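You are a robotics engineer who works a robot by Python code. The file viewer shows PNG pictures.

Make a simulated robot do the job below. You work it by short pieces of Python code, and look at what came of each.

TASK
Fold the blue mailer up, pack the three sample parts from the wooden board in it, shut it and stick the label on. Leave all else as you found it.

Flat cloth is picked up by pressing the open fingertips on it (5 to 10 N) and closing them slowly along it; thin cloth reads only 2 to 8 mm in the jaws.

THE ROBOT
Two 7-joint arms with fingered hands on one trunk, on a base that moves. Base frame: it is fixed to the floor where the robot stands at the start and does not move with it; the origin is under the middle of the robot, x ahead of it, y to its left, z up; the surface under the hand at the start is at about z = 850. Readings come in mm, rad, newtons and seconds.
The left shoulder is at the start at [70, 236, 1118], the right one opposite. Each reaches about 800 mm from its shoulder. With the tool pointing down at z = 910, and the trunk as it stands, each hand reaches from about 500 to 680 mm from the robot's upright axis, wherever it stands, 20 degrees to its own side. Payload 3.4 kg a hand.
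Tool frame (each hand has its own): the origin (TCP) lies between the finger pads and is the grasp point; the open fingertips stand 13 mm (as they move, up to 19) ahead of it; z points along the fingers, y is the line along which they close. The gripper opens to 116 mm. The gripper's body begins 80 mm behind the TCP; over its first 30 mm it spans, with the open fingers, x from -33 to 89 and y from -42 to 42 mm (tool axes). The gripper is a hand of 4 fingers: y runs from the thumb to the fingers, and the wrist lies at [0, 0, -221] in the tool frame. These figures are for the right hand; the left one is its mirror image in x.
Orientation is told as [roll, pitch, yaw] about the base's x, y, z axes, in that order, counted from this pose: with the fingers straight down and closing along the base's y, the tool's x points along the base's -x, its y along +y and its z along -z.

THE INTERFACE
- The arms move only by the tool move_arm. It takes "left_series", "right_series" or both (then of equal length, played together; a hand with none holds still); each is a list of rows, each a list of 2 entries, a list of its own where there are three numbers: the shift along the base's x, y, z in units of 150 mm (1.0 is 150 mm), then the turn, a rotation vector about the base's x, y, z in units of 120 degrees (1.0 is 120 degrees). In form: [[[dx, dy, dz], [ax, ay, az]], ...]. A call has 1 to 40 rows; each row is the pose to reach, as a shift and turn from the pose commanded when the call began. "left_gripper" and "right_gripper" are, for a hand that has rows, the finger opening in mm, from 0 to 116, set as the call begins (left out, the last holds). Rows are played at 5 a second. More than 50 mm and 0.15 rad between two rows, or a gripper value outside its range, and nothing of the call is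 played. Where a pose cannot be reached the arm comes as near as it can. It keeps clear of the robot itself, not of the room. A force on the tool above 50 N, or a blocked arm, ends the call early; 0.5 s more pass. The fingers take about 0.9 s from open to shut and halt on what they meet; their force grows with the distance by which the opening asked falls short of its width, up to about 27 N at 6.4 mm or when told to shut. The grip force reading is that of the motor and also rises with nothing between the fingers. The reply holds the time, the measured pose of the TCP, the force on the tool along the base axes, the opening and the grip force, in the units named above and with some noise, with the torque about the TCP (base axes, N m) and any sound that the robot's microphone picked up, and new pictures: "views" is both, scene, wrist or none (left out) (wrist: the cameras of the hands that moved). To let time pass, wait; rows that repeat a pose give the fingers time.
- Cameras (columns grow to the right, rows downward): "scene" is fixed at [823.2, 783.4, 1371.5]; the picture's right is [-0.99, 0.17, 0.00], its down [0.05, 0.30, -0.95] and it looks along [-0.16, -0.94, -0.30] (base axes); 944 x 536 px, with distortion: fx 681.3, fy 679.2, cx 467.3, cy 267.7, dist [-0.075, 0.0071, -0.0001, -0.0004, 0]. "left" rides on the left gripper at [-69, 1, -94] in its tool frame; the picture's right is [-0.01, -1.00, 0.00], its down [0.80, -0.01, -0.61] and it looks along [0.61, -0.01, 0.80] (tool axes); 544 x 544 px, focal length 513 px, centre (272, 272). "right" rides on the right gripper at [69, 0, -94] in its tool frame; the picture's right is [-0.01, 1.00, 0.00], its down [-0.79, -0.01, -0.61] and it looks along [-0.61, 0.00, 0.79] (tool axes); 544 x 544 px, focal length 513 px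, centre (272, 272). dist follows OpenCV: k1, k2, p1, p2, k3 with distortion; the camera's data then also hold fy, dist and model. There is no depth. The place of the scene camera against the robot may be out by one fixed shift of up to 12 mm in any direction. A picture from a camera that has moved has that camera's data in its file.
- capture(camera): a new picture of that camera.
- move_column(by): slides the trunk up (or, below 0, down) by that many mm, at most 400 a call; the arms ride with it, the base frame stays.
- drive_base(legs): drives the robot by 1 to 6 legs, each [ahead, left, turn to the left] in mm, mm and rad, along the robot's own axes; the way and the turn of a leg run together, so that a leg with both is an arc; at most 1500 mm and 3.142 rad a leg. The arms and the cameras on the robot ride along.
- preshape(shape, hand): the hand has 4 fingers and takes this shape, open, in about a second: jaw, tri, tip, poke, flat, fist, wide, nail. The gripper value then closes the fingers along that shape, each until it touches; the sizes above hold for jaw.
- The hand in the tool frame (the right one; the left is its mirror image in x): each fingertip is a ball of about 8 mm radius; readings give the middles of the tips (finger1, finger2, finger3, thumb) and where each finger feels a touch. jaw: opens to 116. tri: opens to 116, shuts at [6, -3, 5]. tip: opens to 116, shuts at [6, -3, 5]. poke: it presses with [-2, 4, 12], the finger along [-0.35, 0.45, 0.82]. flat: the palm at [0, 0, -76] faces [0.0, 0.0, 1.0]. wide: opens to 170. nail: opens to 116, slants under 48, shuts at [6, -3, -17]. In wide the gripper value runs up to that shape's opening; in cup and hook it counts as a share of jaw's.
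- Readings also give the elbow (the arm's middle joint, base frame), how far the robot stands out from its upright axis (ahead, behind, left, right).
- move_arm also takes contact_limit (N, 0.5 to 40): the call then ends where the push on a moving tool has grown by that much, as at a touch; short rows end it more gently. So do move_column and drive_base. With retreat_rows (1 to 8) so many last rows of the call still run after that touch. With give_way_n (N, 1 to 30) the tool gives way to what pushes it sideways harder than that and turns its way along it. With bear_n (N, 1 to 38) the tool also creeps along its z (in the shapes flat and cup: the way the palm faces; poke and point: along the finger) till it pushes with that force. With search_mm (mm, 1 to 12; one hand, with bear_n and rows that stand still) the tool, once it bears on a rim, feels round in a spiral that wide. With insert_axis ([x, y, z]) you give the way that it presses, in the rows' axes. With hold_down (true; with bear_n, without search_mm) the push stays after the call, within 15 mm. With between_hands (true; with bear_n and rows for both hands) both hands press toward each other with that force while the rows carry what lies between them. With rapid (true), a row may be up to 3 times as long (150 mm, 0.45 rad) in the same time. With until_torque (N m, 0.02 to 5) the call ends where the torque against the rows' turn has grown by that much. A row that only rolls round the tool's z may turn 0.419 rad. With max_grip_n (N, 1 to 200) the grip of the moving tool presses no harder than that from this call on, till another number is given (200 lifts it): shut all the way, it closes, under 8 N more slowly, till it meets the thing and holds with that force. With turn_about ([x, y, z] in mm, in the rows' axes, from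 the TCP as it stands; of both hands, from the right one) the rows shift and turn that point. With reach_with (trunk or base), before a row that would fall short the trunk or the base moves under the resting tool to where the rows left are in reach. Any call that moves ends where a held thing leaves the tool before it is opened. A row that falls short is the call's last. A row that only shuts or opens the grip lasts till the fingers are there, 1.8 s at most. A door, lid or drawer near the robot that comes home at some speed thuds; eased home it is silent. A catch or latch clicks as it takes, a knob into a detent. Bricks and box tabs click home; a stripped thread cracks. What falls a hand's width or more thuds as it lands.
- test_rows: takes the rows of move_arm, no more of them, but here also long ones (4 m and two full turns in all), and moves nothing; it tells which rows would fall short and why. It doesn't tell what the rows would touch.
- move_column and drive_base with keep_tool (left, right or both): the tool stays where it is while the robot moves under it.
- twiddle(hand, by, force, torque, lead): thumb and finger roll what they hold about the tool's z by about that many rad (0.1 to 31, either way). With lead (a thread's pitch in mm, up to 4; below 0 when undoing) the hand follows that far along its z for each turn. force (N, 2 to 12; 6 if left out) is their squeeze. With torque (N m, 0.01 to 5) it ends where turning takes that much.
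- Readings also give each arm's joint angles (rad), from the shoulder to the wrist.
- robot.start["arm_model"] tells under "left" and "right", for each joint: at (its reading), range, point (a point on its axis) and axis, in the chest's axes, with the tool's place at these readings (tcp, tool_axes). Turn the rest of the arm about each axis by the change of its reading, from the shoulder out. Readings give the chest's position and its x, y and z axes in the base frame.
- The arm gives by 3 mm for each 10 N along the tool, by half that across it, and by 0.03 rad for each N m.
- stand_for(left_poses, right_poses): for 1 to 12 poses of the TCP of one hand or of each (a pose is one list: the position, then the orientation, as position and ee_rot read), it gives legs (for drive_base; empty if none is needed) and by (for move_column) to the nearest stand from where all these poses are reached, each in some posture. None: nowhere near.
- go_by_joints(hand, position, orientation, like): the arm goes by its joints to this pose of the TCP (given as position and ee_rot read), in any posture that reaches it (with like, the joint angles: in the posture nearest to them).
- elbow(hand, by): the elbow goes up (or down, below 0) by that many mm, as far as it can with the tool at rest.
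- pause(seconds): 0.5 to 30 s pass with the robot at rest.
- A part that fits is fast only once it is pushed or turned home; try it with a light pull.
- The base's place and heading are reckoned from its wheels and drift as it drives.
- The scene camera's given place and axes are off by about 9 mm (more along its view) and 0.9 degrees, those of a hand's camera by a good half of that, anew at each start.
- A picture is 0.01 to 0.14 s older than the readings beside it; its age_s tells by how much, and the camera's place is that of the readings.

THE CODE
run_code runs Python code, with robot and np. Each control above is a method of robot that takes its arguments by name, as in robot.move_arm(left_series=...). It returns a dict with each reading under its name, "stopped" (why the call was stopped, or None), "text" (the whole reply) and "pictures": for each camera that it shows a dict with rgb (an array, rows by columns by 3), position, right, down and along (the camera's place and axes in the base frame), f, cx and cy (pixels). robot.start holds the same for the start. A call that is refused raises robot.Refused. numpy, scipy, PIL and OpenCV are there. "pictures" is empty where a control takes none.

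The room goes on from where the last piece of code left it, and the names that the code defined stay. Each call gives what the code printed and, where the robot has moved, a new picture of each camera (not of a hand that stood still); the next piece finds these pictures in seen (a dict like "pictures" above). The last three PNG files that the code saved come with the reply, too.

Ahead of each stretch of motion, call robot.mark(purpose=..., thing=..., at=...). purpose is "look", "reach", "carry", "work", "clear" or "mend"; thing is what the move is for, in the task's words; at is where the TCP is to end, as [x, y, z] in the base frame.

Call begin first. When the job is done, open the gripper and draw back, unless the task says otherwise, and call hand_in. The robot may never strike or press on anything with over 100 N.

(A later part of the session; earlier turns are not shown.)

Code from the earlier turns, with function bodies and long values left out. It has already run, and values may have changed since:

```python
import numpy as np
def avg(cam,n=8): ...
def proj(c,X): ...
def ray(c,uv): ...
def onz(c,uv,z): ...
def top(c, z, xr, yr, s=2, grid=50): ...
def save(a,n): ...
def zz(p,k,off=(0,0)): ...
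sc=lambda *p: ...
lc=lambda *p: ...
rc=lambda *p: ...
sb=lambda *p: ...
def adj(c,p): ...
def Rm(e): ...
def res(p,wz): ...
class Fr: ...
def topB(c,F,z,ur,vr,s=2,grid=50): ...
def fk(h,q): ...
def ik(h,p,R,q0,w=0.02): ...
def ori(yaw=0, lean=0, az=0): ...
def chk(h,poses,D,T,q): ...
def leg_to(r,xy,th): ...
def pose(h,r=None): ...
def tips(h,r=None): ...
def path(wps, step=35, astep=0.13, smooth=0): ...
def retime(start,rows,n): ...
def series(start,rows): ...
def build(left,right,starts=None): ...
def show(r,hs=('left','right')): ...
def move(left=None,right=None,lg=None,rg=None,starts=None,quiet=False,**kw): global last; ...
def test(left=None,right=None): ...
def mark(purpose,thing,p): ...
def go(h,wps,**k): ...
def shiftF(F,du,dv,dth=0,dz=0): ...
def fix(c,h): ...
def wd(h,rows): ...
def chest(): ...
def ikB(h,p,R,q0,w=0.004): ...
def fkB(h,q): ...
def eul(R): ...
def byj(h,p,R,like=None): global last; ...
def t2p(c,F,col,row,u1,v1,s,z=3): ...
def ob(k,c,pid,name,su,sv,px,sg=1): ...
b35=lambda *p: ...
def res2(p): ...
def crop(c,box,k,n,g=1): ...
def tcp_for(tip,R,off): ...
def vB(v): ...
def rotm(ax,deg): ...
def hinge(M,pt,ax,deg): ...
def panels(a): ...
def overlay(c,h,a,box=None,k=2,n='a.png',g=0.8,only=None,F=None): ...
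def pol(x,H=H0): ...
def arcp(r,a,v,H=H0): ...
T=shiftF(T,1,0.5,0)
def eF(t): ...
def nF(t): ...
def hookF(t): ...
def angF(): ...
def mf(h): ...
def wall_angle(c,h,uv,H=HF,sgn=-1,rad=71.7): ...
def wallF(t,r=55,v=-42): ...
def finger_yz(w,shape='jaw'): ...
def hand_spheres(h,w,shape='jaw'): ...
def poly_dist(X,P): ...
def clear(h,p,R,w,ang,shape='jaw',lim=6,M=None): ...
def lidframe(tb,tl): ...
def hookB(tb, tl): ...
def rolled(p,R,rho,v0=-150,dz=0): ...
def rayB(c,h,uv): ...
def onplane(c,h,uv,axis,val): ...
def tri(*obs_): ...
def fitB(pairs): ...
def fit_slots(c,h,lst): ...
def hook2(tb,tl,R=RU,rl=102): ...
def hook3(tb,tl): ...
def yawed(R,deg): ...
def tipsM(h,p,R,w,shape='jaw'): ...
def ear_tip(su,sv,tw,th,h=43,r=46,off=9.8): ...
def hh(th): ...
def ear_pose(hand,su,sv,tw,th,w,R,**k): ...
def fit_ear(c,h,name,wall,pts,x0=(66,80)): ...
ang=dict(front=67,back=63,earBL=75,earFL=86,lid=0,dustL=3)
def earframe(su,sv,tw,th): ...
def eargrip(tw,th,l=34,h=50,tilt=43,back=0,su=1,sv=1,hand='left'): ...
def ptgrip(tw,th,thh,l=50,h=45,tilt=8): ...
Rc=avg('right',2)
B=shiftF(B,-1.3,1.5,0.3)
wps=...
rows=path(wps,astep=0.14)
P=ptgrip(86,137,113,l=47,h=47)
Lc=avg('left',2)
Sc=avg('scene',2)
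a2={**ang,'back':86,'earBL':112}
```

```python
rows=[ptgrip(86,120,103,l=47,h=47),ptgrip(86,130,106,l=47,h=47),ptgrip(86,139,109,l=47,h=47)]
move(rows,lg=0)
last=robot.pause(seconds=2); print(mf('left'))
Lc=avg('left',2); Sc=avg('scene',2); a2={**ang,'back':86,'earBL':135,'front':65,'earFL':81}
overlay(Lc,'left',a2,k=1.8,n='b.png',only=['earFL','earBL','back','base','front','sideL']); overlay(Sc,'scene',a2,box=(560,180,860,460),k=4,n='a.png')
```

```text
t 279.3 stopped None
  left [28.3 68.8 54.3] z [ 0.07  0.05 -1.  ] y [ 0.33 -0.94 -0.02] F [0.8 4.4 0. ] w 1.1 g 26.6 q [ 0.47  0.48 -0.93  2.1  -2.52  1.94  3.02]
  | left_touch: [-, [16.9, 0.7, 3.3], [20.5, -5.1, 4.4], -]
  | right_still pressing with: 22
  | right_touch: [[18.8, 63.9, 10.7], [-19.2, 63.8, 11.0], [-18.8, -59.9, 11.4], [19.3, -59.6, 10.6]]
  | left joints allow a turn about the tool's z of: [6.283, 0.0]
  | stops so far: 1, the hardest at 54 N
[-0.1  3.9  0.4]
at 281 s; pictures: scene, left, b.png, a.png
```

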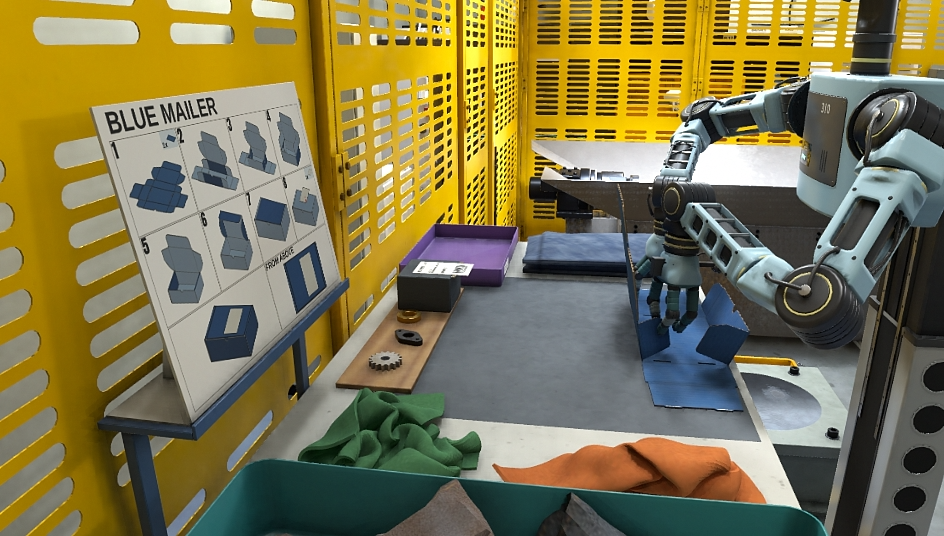

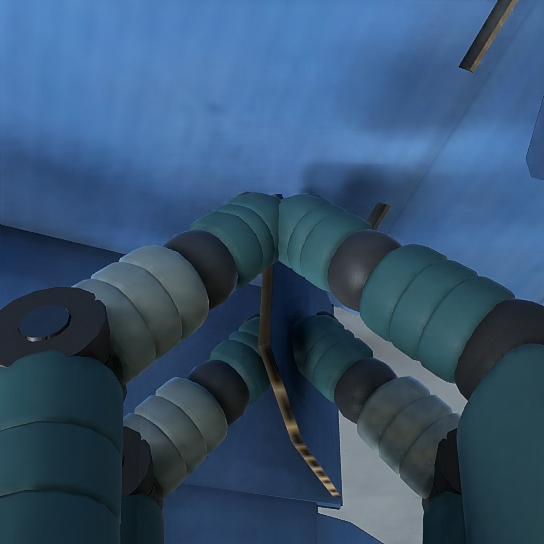

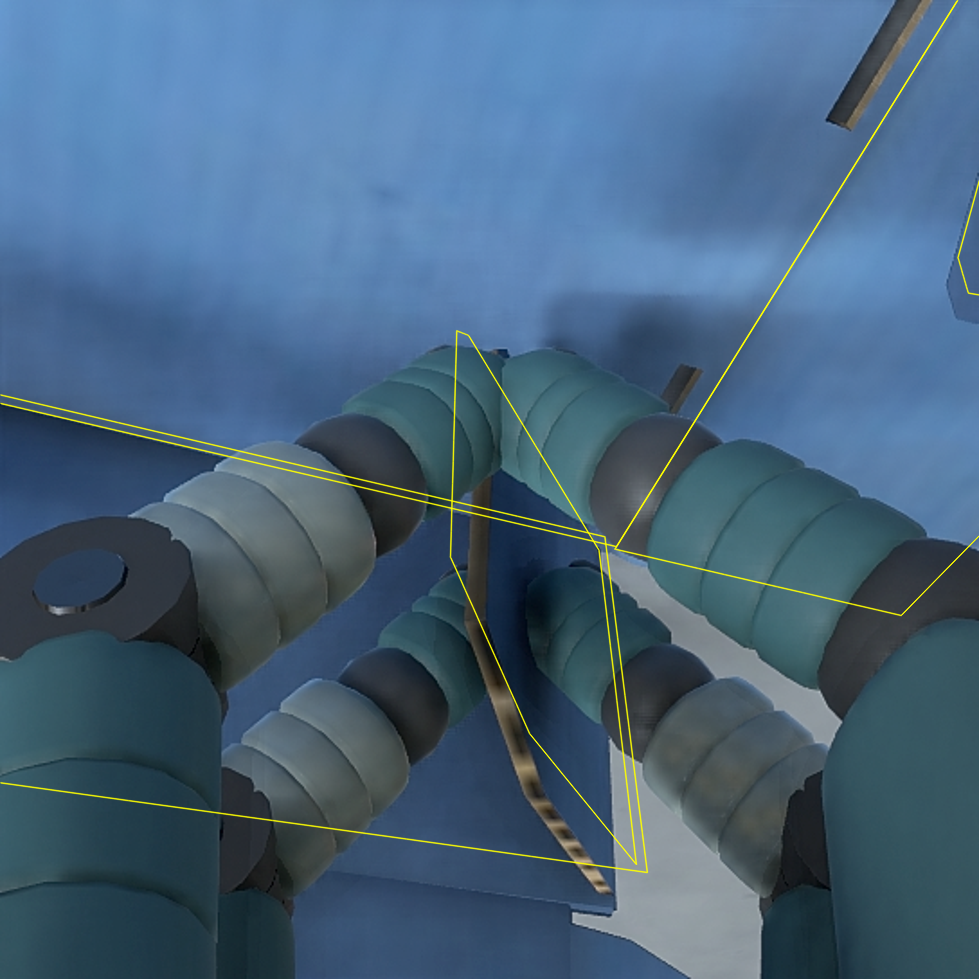

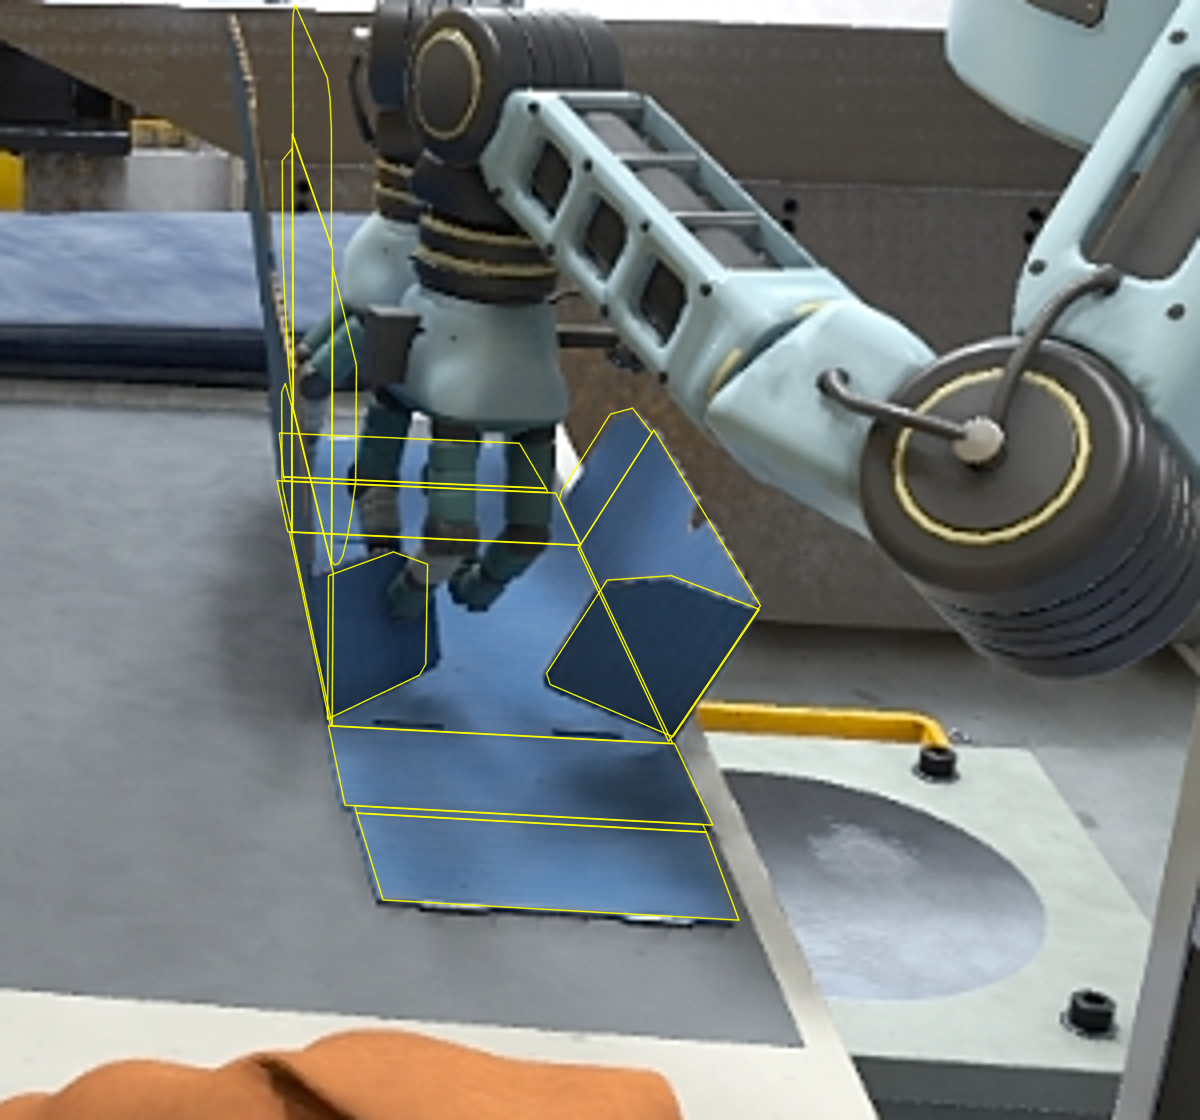

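```python
p,R=pose('left')
move([(p+[2,-5.5,-1.5],R)],quiet=True)
last=robot.pause(seconds=28); print(mf('left'),pose('left')[0])
rows=[ptgrip(90,126,104,l=48,h=47),ptgrip(93,112,100,l=48,h=47),ptgrip(95,98,97,l=48,h=47)]
move(rows)
print(mf('left'))
Lc=avg('left',2); Sc=avg('scene',2); a2={**ang,'back':90,'earBL':95,'front':65,'earFL':81}
overlay(Lc,'left',a2,k=1.8,n='b.png',only=['earFL','earBL','back','base','front','sideL']); overlay(Sc,'scene',a2,box=(560,180,860,460),k=4,n='a.png')
```

```text
[0.5 6.1 0.7] [30.27409962 63.99683662 54.        ]
t 311.1 stopped None
  left [ 1.8 98.  43. ] z [ 0.22  0.01 -0.97] y [ 0.11 -0.99  0.01] F [ 2.9 -1.6  2.8] w 1.0 g 27.2 q [ 0.37  0.73 -1.01  2.33 -2.65  1.74  2.88]
  | left_touch: [-, [18.5, -0.8, 2.6], [18.2, -2.8, 3.9], -]
  | right_still pressing with: 22
  | right_touch: [[18.0, 65.1, 10.9], [-18.5, 64.0, 12.0], [-18.3, -60.1, 11.6], [17.0, -60.0, 11.1]]
  | left joints allow a turn about the tool's z of: [6.283, -0.349]
  | stops so far: 1, the hardest at 54 N
[ 2.9 -1.6  2.8]
at 311 s; pictures: scene, left, b.png, a.png
```

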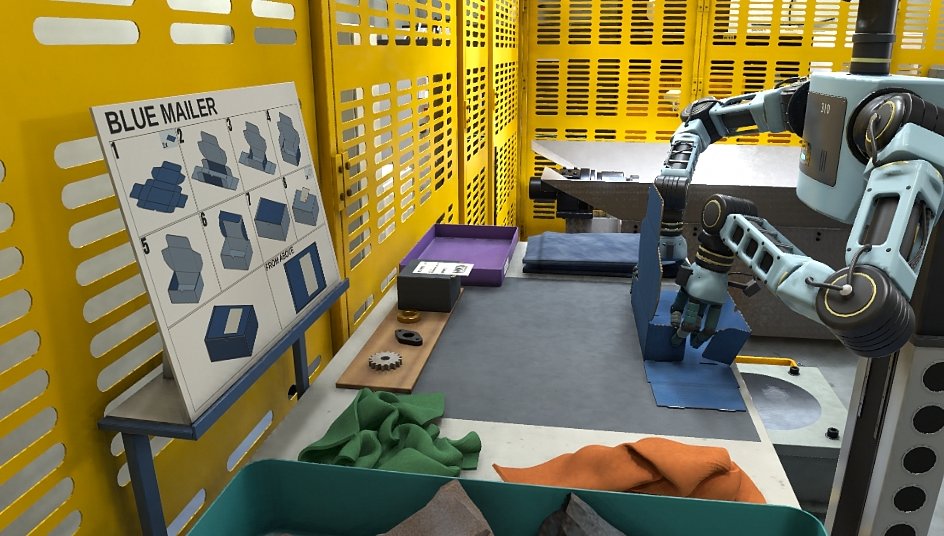

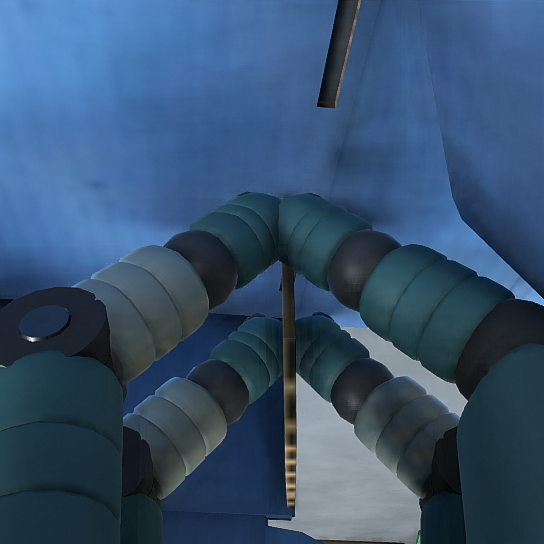

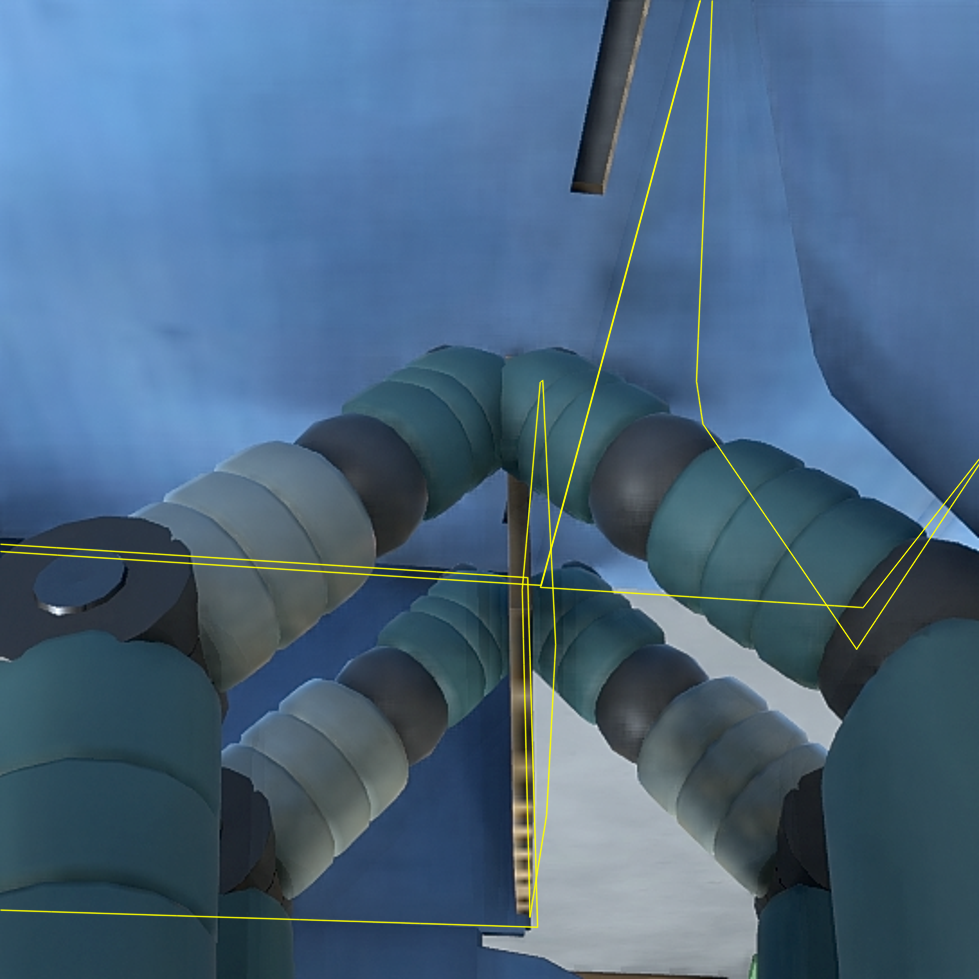

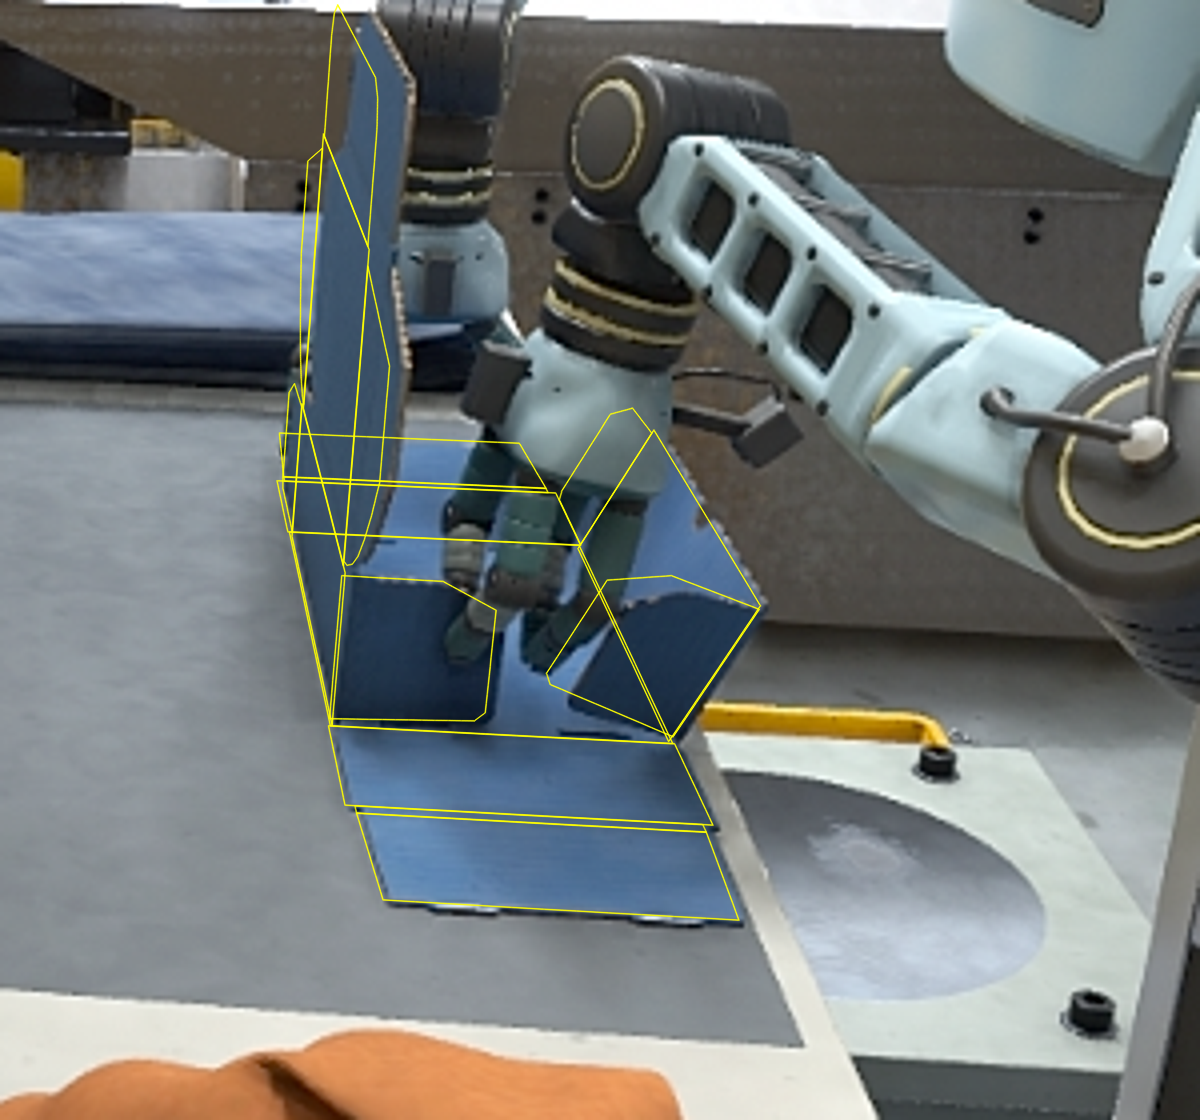

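```python
p,R=pose('left')
mark('clear','left back ear of the mailer',p+[-12,10,85])
move([(p+[1,-3,1.5],R)]*2,lg=14,quiet=True)
move(go('left',[(p+[-3,-1,30],R),(p+[-10,6,62],R),(p+[-12,25,85],ori(180,14,120))],step=25,smooth=1))
Lc=avg('left',2); Sc=avg('scene',4); a2={**ang,'back':88,'earBL':82,'front':65,'earFL':72}
overlay(Lc,'left',a2,k=1.8,n='b.png',only=['earFL','earBL','back','base','front','sideL']); overlay(Sc,'scene',a2,box=(560,180,860,460),k=4,n='a.png')
```

```text
t 313.9 stopped None
  left [-10.1 123.7 128.7] z [ 0.12 -0.21 -0.97] y [-0.02 -0.98  0.21] F [0.8 0.2 0.5] w 13.7 g 0.1 q [ 0.31  0.96 -0.59  2.51 -2.11  1.67  2.7 ]
  | right_still pressing with: 22
  | right_touch: [[19.7, 64.0, 11.6], [-18.3, 65.9, 10.3], [-18.6, -59.7, 11.3], [19.6, -59.4, 10.4]]
  | left joints allow a turn about the tool's z of: [5.76, -0.524]
  | stops so far: 1, the hardest at 54 N
at 314 s; pictures: scene, left, b.png, a.png
```

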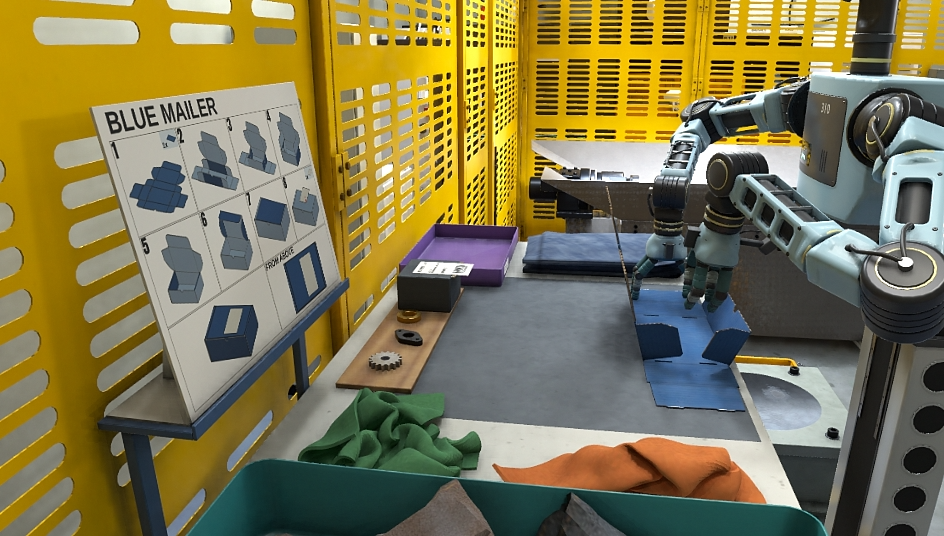

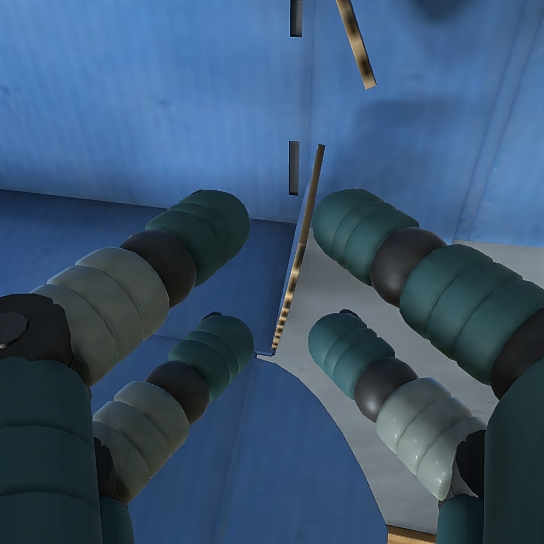

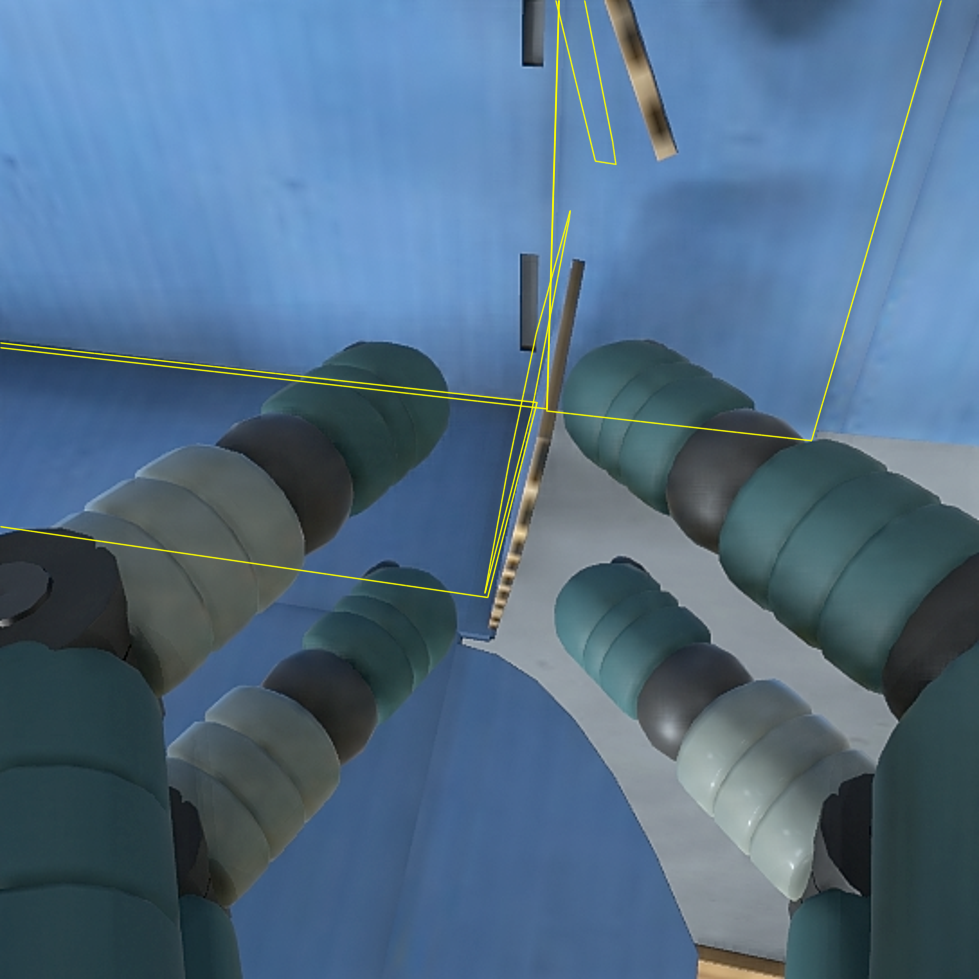

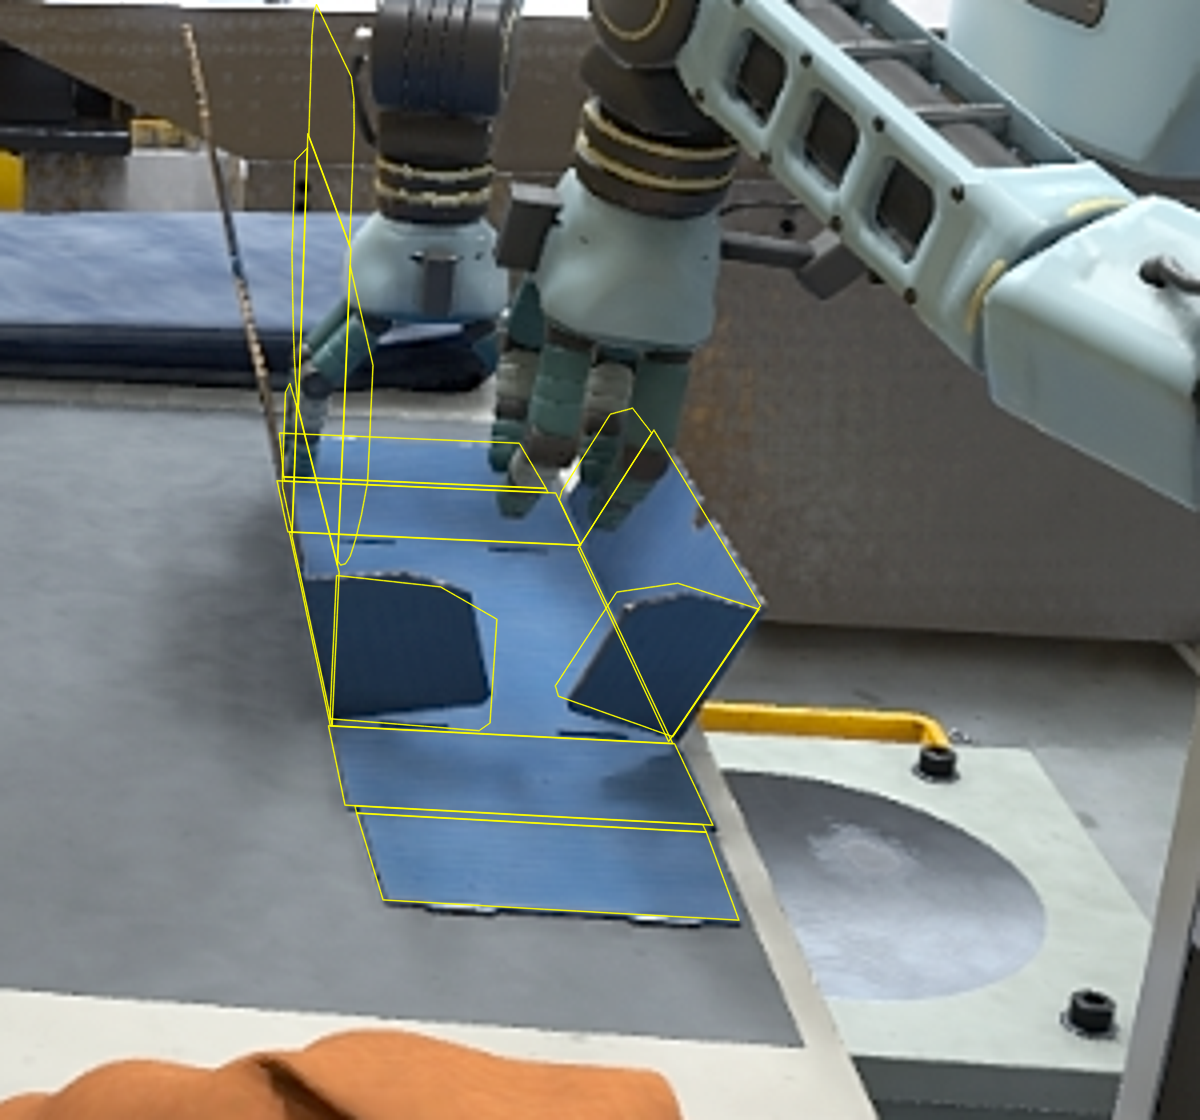

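```python
ang=dict(front=65,back=76,earBL=80,earFL=58,lid=0,dustL=3)
overlay(Sc,'scene',ang,box=(560,180,860,460),k=4,n='a.png')
def ac(A,lean,w,U=0,sv=1,yaw=None):
    if yaw is None: yaw=180 if sv>0 else 0
    R=ori(yaw,lean,90*sv); out=np.array([0,sv*np.cos(np.radians(lean)),-np.sin(np.radians(lean))])
    return np.array([U,sv*A[0],A[1]])-out*(w/2+8)-5*R[:,2],R
Rp=ori(180,50,90)
st=[(np.array([-30,175,100.]),ori(180,38,95)),(np.array([-36,182,48.]),Rp),(np.array([-36,126,44.]),Rp),(np.array([-30,200,55.]),Rp)]
for P,e in zip(st,(58,58,100,86)): print(P[0],clear('left',*P,14,{**ang,'earFL':e}))
for dU in(0,50,90):
    seq=[ac((300,26),68,116,dU),ac((240,22),68,116,dU),ac((200,35),75,116,dU),ac((160,48),85,116,dU),ac((122.6,52),95,116,dU),ac((122.6,50),90,44,dU),ac((122.6,48),45,44,dU),ac((122.6,42),0,44,dU),ac((122.6,42),0,8,dU)]
    print(dU,wd('left',seq)); test(st+seq)
```

```text
[-30. 175. 100.] {}
[-36. 182.  48.] {}
[-36. 126.  44.] {'f1t/earFL': 0.6, 'f1l/earFL': 2.3}
[-30. 200.  55.] {}
0 [444. 413. 408. 413. 429. 440. 319. 319. 312.]
TEST every row is in reach
left fingertips at the last pose, as now bent (base frame): [[262.0, -194.0, 891.0], [298.0, -206.0, 892.0], [307.0, -178.0, 891.0], [271.0, -166.0, 891.0]]
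50 [475. 446. 441. 447. 461. 472. 361. 361. 355.]
TEST every row is in reach
left fingertips at the last pose, as now bent (base frame): [[309.0, -210.0, 891.0], [345.0, -222.0, 892.0], [355.0, -194.0, 891.0], [319.0, -182.0, 891.0]]
90 [502. 475. 470. 475. 488. 499. 396. 396. 390.]
TEST every row is in reach
left fingertips at the last pose, as now bent (base frame): [[347.0, -223.0, 891.0], [383.0, -235.0, 892.0], [393.0, -207.0, 891.0], [357.0, -194.0, 891.0]]
at 314 s; pictures: scene, a.png
```

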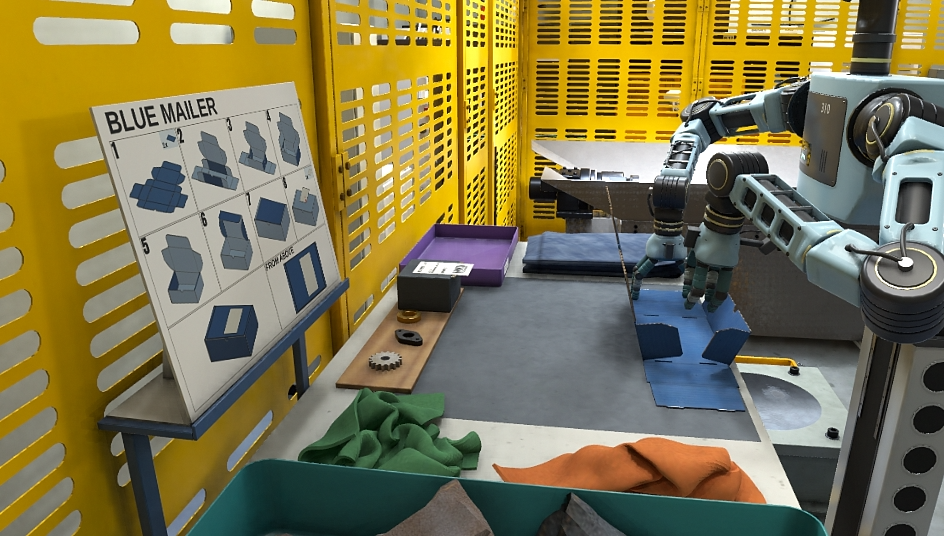

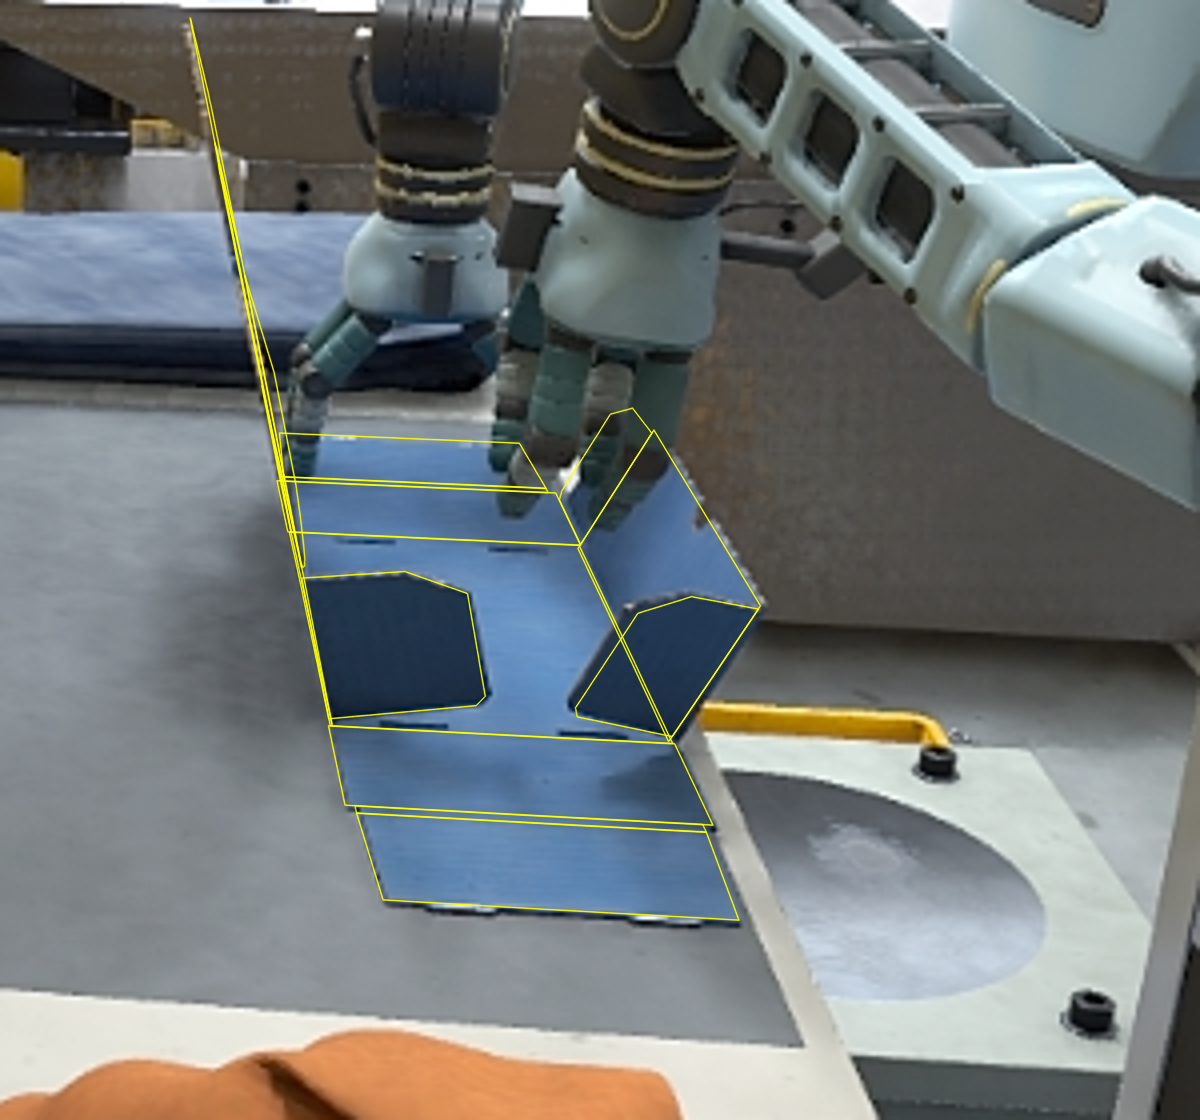

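```python
pts=[(493,465),(560,462),(590,447),(630,441),(665,437),(700,444),(730,452),(750,470),(640,480),(700,500)]
for z in(0,30,60): print(z,onplane(Sc,'scene',pts,2,z)[:,:2].round().tolist())
print('towel',onplane(Sc,'scene',[(523,273),(600,277),(680,277)],2,0).round().tolist(),onplane(Sc,'scene',[(523,259),(600,261)],2,45).round().tolist())
print('box in T',T.b(B.w([0,0,0])),np.degrees(np.arctan2(*(T.R.T@B.R)[[1,0],0])))
crop(Sc,(480,400,820,536),5,'a.png')
```

```text
0 [[293.0, 450.0], [206.0, 432.0], [167.0, 391.0], [111.0, 369.0], [62.0, 353.0], [16.0, 365.0], [-22.0, 381.0], [-39.0, 421.0], [105.0, 459.0], [36.0, 492.0]]
30 [[288.0, 494.0], [207.0, 477.0], [169.0, 438.0], [117.0, 417.0], [70.0, 402.0], [27.0, 414.0], [-8.0, 429.0], [-25.0, 466.0], [111.0, 502.0], [46.0, 533.0]]
60 [[284.0, 538.0], [207.0, 521.0], [172.0, 485.0], [123.0, 466.0], [79.0, 451.0], [38.0, 462.0], [5.0, 476.0], [-10.0, 512.0], [117.0, 545.0], [56.0, 574.0]]
towel [[311.0, -345.0, 0.0], [129.0, -339.0, 0.0], [-60.0, -363.0, 0.0]] [[310.0, -314.0, 45.0], [132.0, -321.0, 45.0]]
box in T [-53.14330418  26.62611394   0.        ] 1.0843218792686478
at 314 s; pictures: a.png
```

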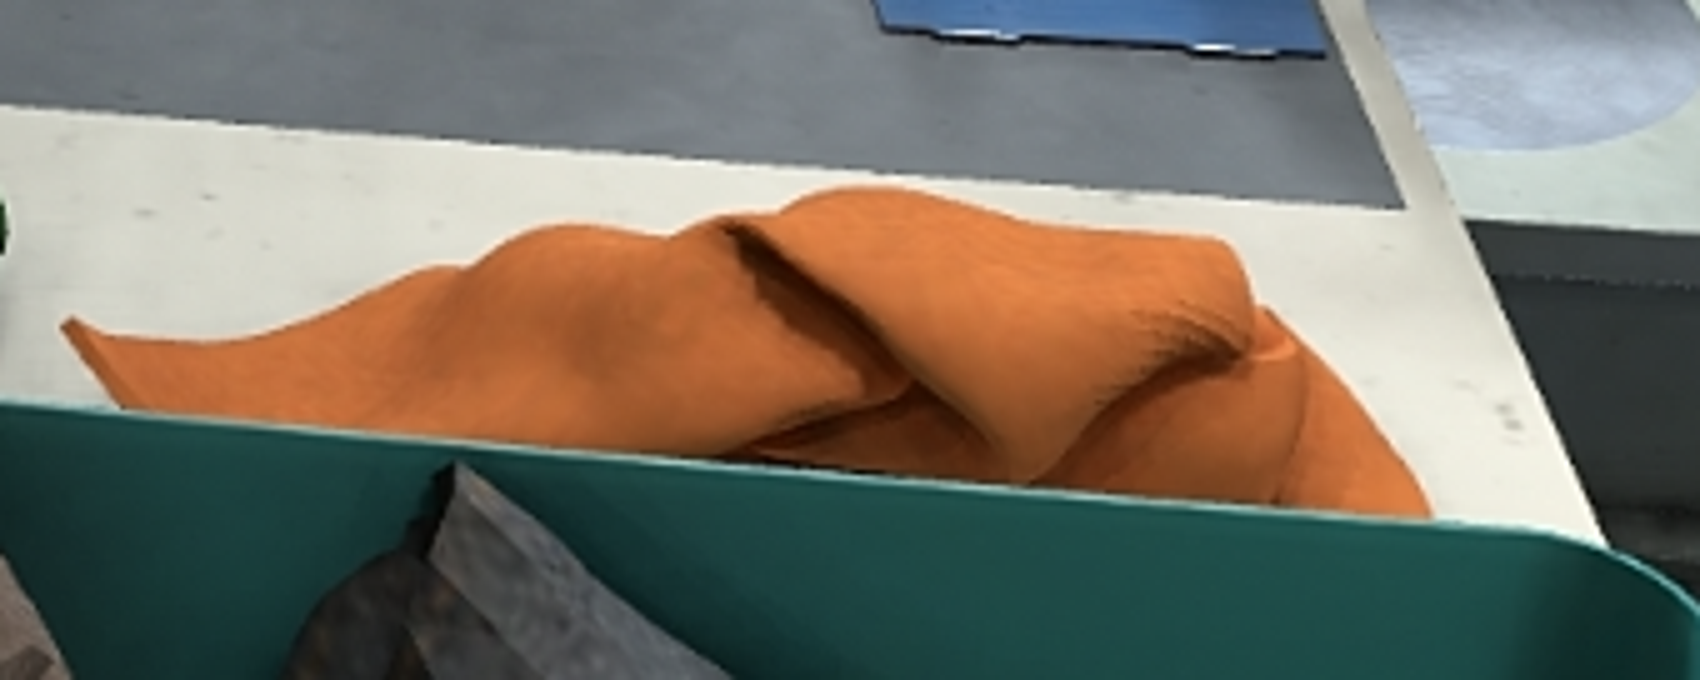

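```python
rows=go('left',[st[0],st[1],(np.array([-36,121,44.]),Rp)],step=26,smooth=1)
print([clear('left',p,R,14,{**ang,'earFL':62}) for p,R in rows])
mark('work','left front ear of the mailer',rows[-1][0])
move(rows)
last=robot.pause(seconds=2)
SB=ac((318,34),62,116,60)
rows=[(np.array([-36,129,44.]),Rp),(np.array([-36,138,44.]),Rp),(np.array([-35,152,45.]),Rp)]; rows+=path([rows[-1],(np.array([-20,215,62.]),ori(180,52,90))],step=32)
mark('clear','left front ear of the mailer',rows[-1][0])
move(rows)
Lc=avg('left',2); Sc=avg('scene',4); ang=dict(front=65,back=76,earBL=80,earFL=84,lid=0,dustL=3)
overlay(Lc,'left',ang,k=1.8,n='b.png',only=['earFL','earBL','back','base','front','sideL']); overlay(Sc,'scene',ang,box=(560,180,860,460),k=4,n='a.png')
```

```text
[{}, {}, {}, {}, {}, {}, {'f1l/earFL': -6.8, 'f1t/earFL': -5.8, 'f3t/earFL': 3.1, 'f2t/earFL': 5.9}, {'tht/earFL': -6.4, 'f3l/earFL': -5.3, 'thl/earFL': -0.4, 'f3t/earFL': 4.4}]
t 316.1 stopped None
  left [-36.2 122.4  42.4] z [ 0.   -0.77 -0.64] y [ 0.   -0.64  0.77] F [0.2 1.6 0. ] w 13.7 g 0.1 q [-0.05  1.34 -0.68  2.16 -1.25  0.67  1.75]
  | left_touch: [[-23.0, 14.5, 12.9], -, -, -]
  | right_still pressing with: 22
  | right_touch: [[19.7, 63.8, 11.3], [-19.1, 65.1, 10.7], [-18.9, -59.3, 10.7], [18.5, -60.1, 11.1]]
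  | left joints allow a turn about the tool's z of: [4.712, -1.222]
  | stops so far: 1, the hardest at 54 N
t 320.1 stopped None
  left [-21.8 216.4  61.5] z [-0.   -0.79 -0.61] y [ 0.   -0.61  0.79] F [-0.1  0.4  0.6] w 13.7 g 0.0 q [-0.16  1.6  -0.59  1.99 -0.64  0.79  1.21]
  | right_still pressing with: 22
  | right_touch: [[18.9, 65.0, 10.2], [-19.3, 63.0, 11.1], [-18.5, -59.8, 10.8], [19.0, -60.0, 11.1]]
  | left joints allow a turn about the tool's z of: [4.189, -1.745]
  | stops so far: 1, the hardest at 54 N
at 320 s; pictures: scene, left, b.png, a.png
```

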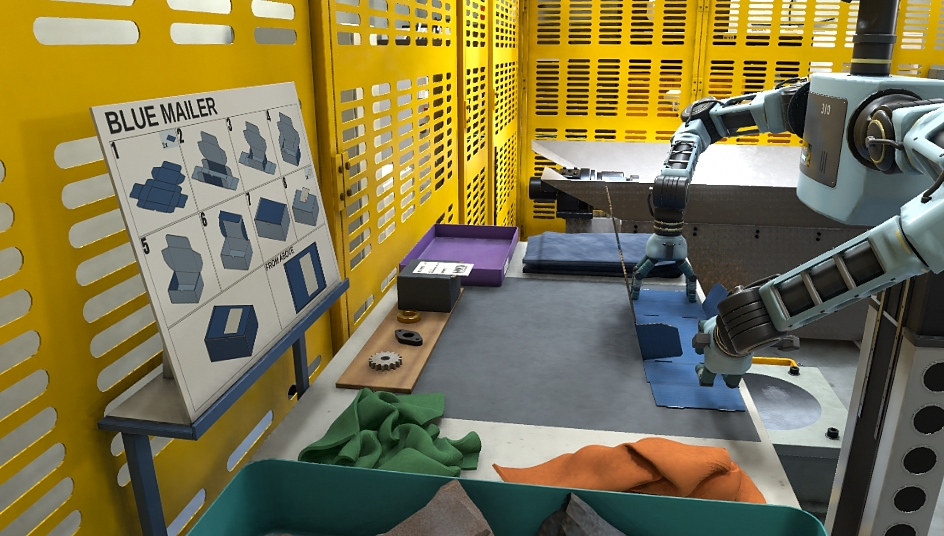

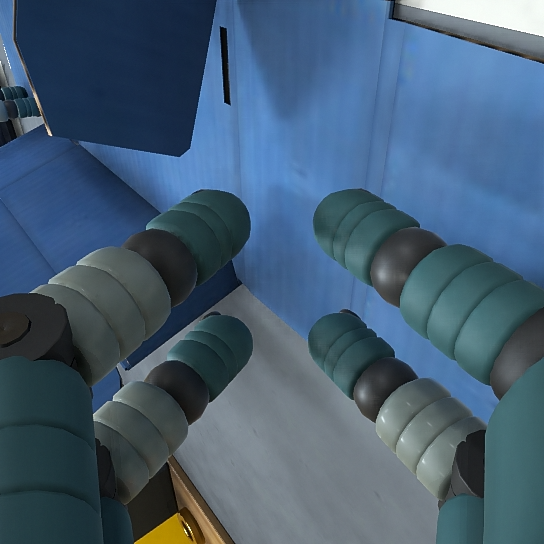

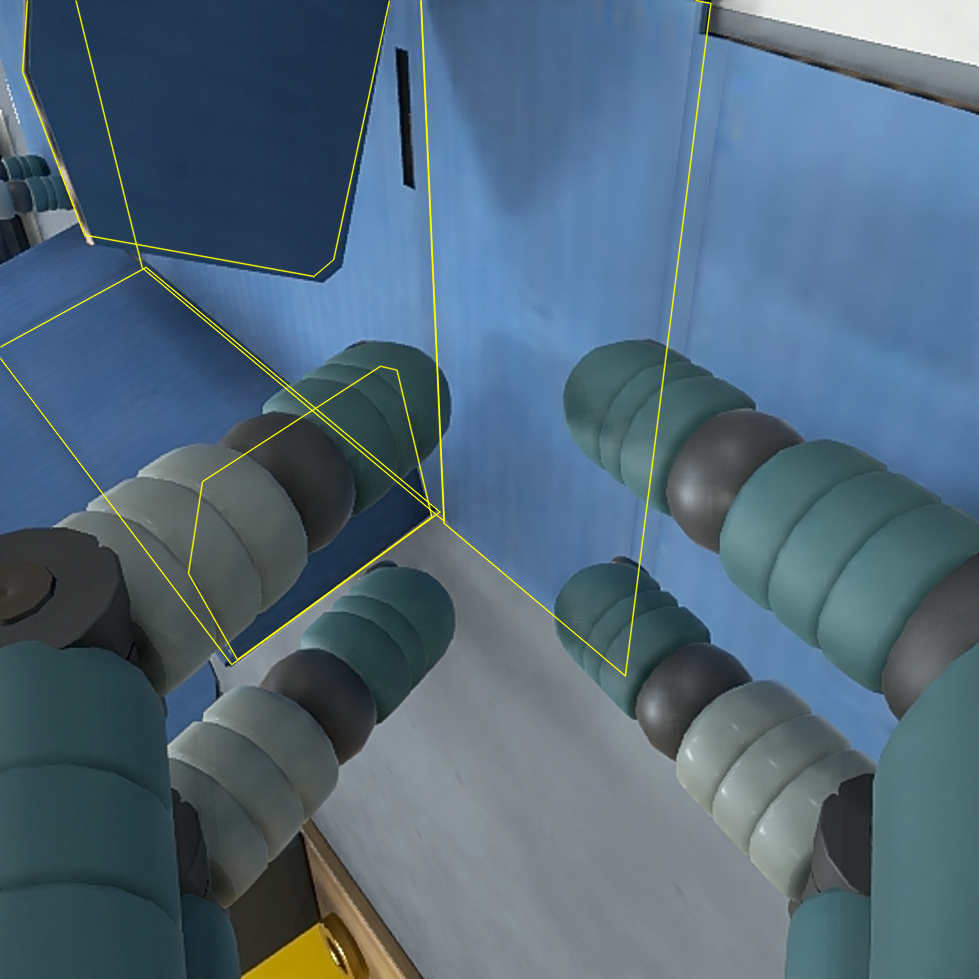

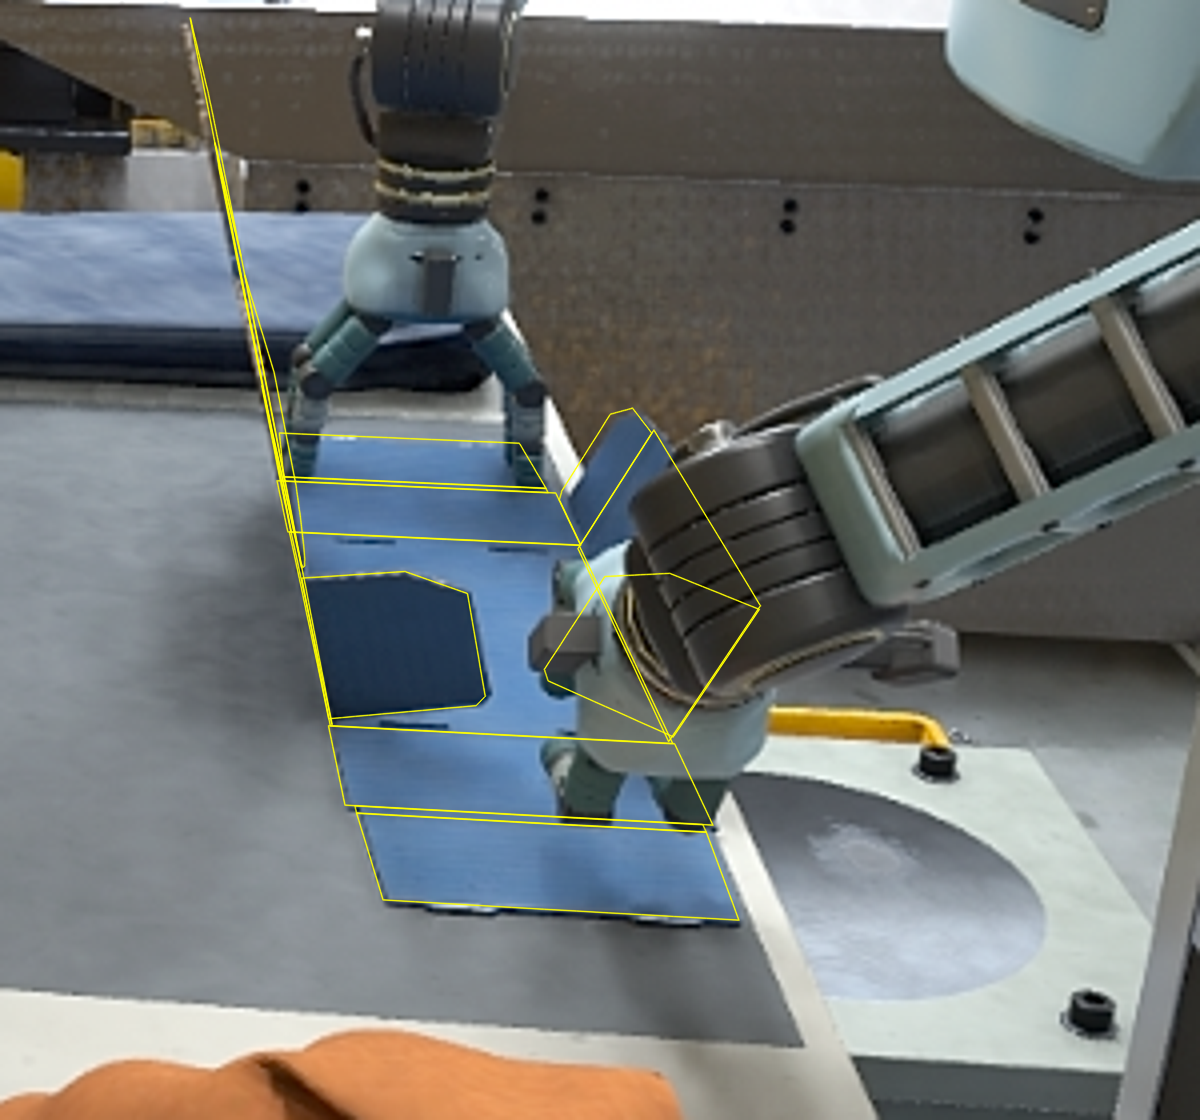

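```python
ang['front']=66
pr,Rr=pose('right')
RH=ori(90,0,180)
rr=go('right',[(pr+[0,0,25],Rr),(np.array([-10,-200,100.]),Rr),(np.array([-60,-110,108.]),RH),(np.array([-88,-45,100.]),RH)],step=32,smooth=1)
ll=go('left',[(np.array([-8,235,100.]),ori(180,55,90)),SB],step=16,smooth=1)
print([clear('right',p,R,104,ang) for p,R in rr]); print([clear('left',p,R,116,ang) for p,R in ll],len(rr),len(ll),SB[0])
dn=[(np.array([-86,-45,70.]),RH),(np.array([-82,-45,42.]),RH),(np.array([-77,-45,21.]),RH)]
print([clear('right',p,R,64,ang) for p,R in dn],clear('right',*dn[-1],2,{**ang,'front':88}))
test(ll,rr+dn)
```

```text
[{}, {}, {}, {}, {}, {}, {}, {}, {}]
[{}, {}, {}, {}, {}, {}, {}, {}, {}] 9 9 [ 60.         291.42961482  94.62189894]
[{}, {}, {'f3t/base': 4.7, 'tht/base': 4.7}] {'f3t/front': -5.5, 'tht/front': -5.5, 'f3l/front': -0.9, 'thl/front': -0.9, 'f3t/base': 4.7, 'tht/base': 4.7, 'f1t/front': 5.3, 'f2t/front': 5.3}
TEST every row is in reach
left fingertips at the last pose, as now bent (base frame): [[379.0, -42.0, 957.0], [415.0, -54.0, 957.0], [419.0, -41.0, 930.0], [383.0, -29.0, 930.0]]
right fingertips at the last pose, as now bent (base frame): [[98.0, -309.0, 859.0], [110.0, -273.0, 859.0], [224.0, -313.0, 859.0], [211.0, -349.0, 859.0]]
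at 320 s; pictures: scene
```

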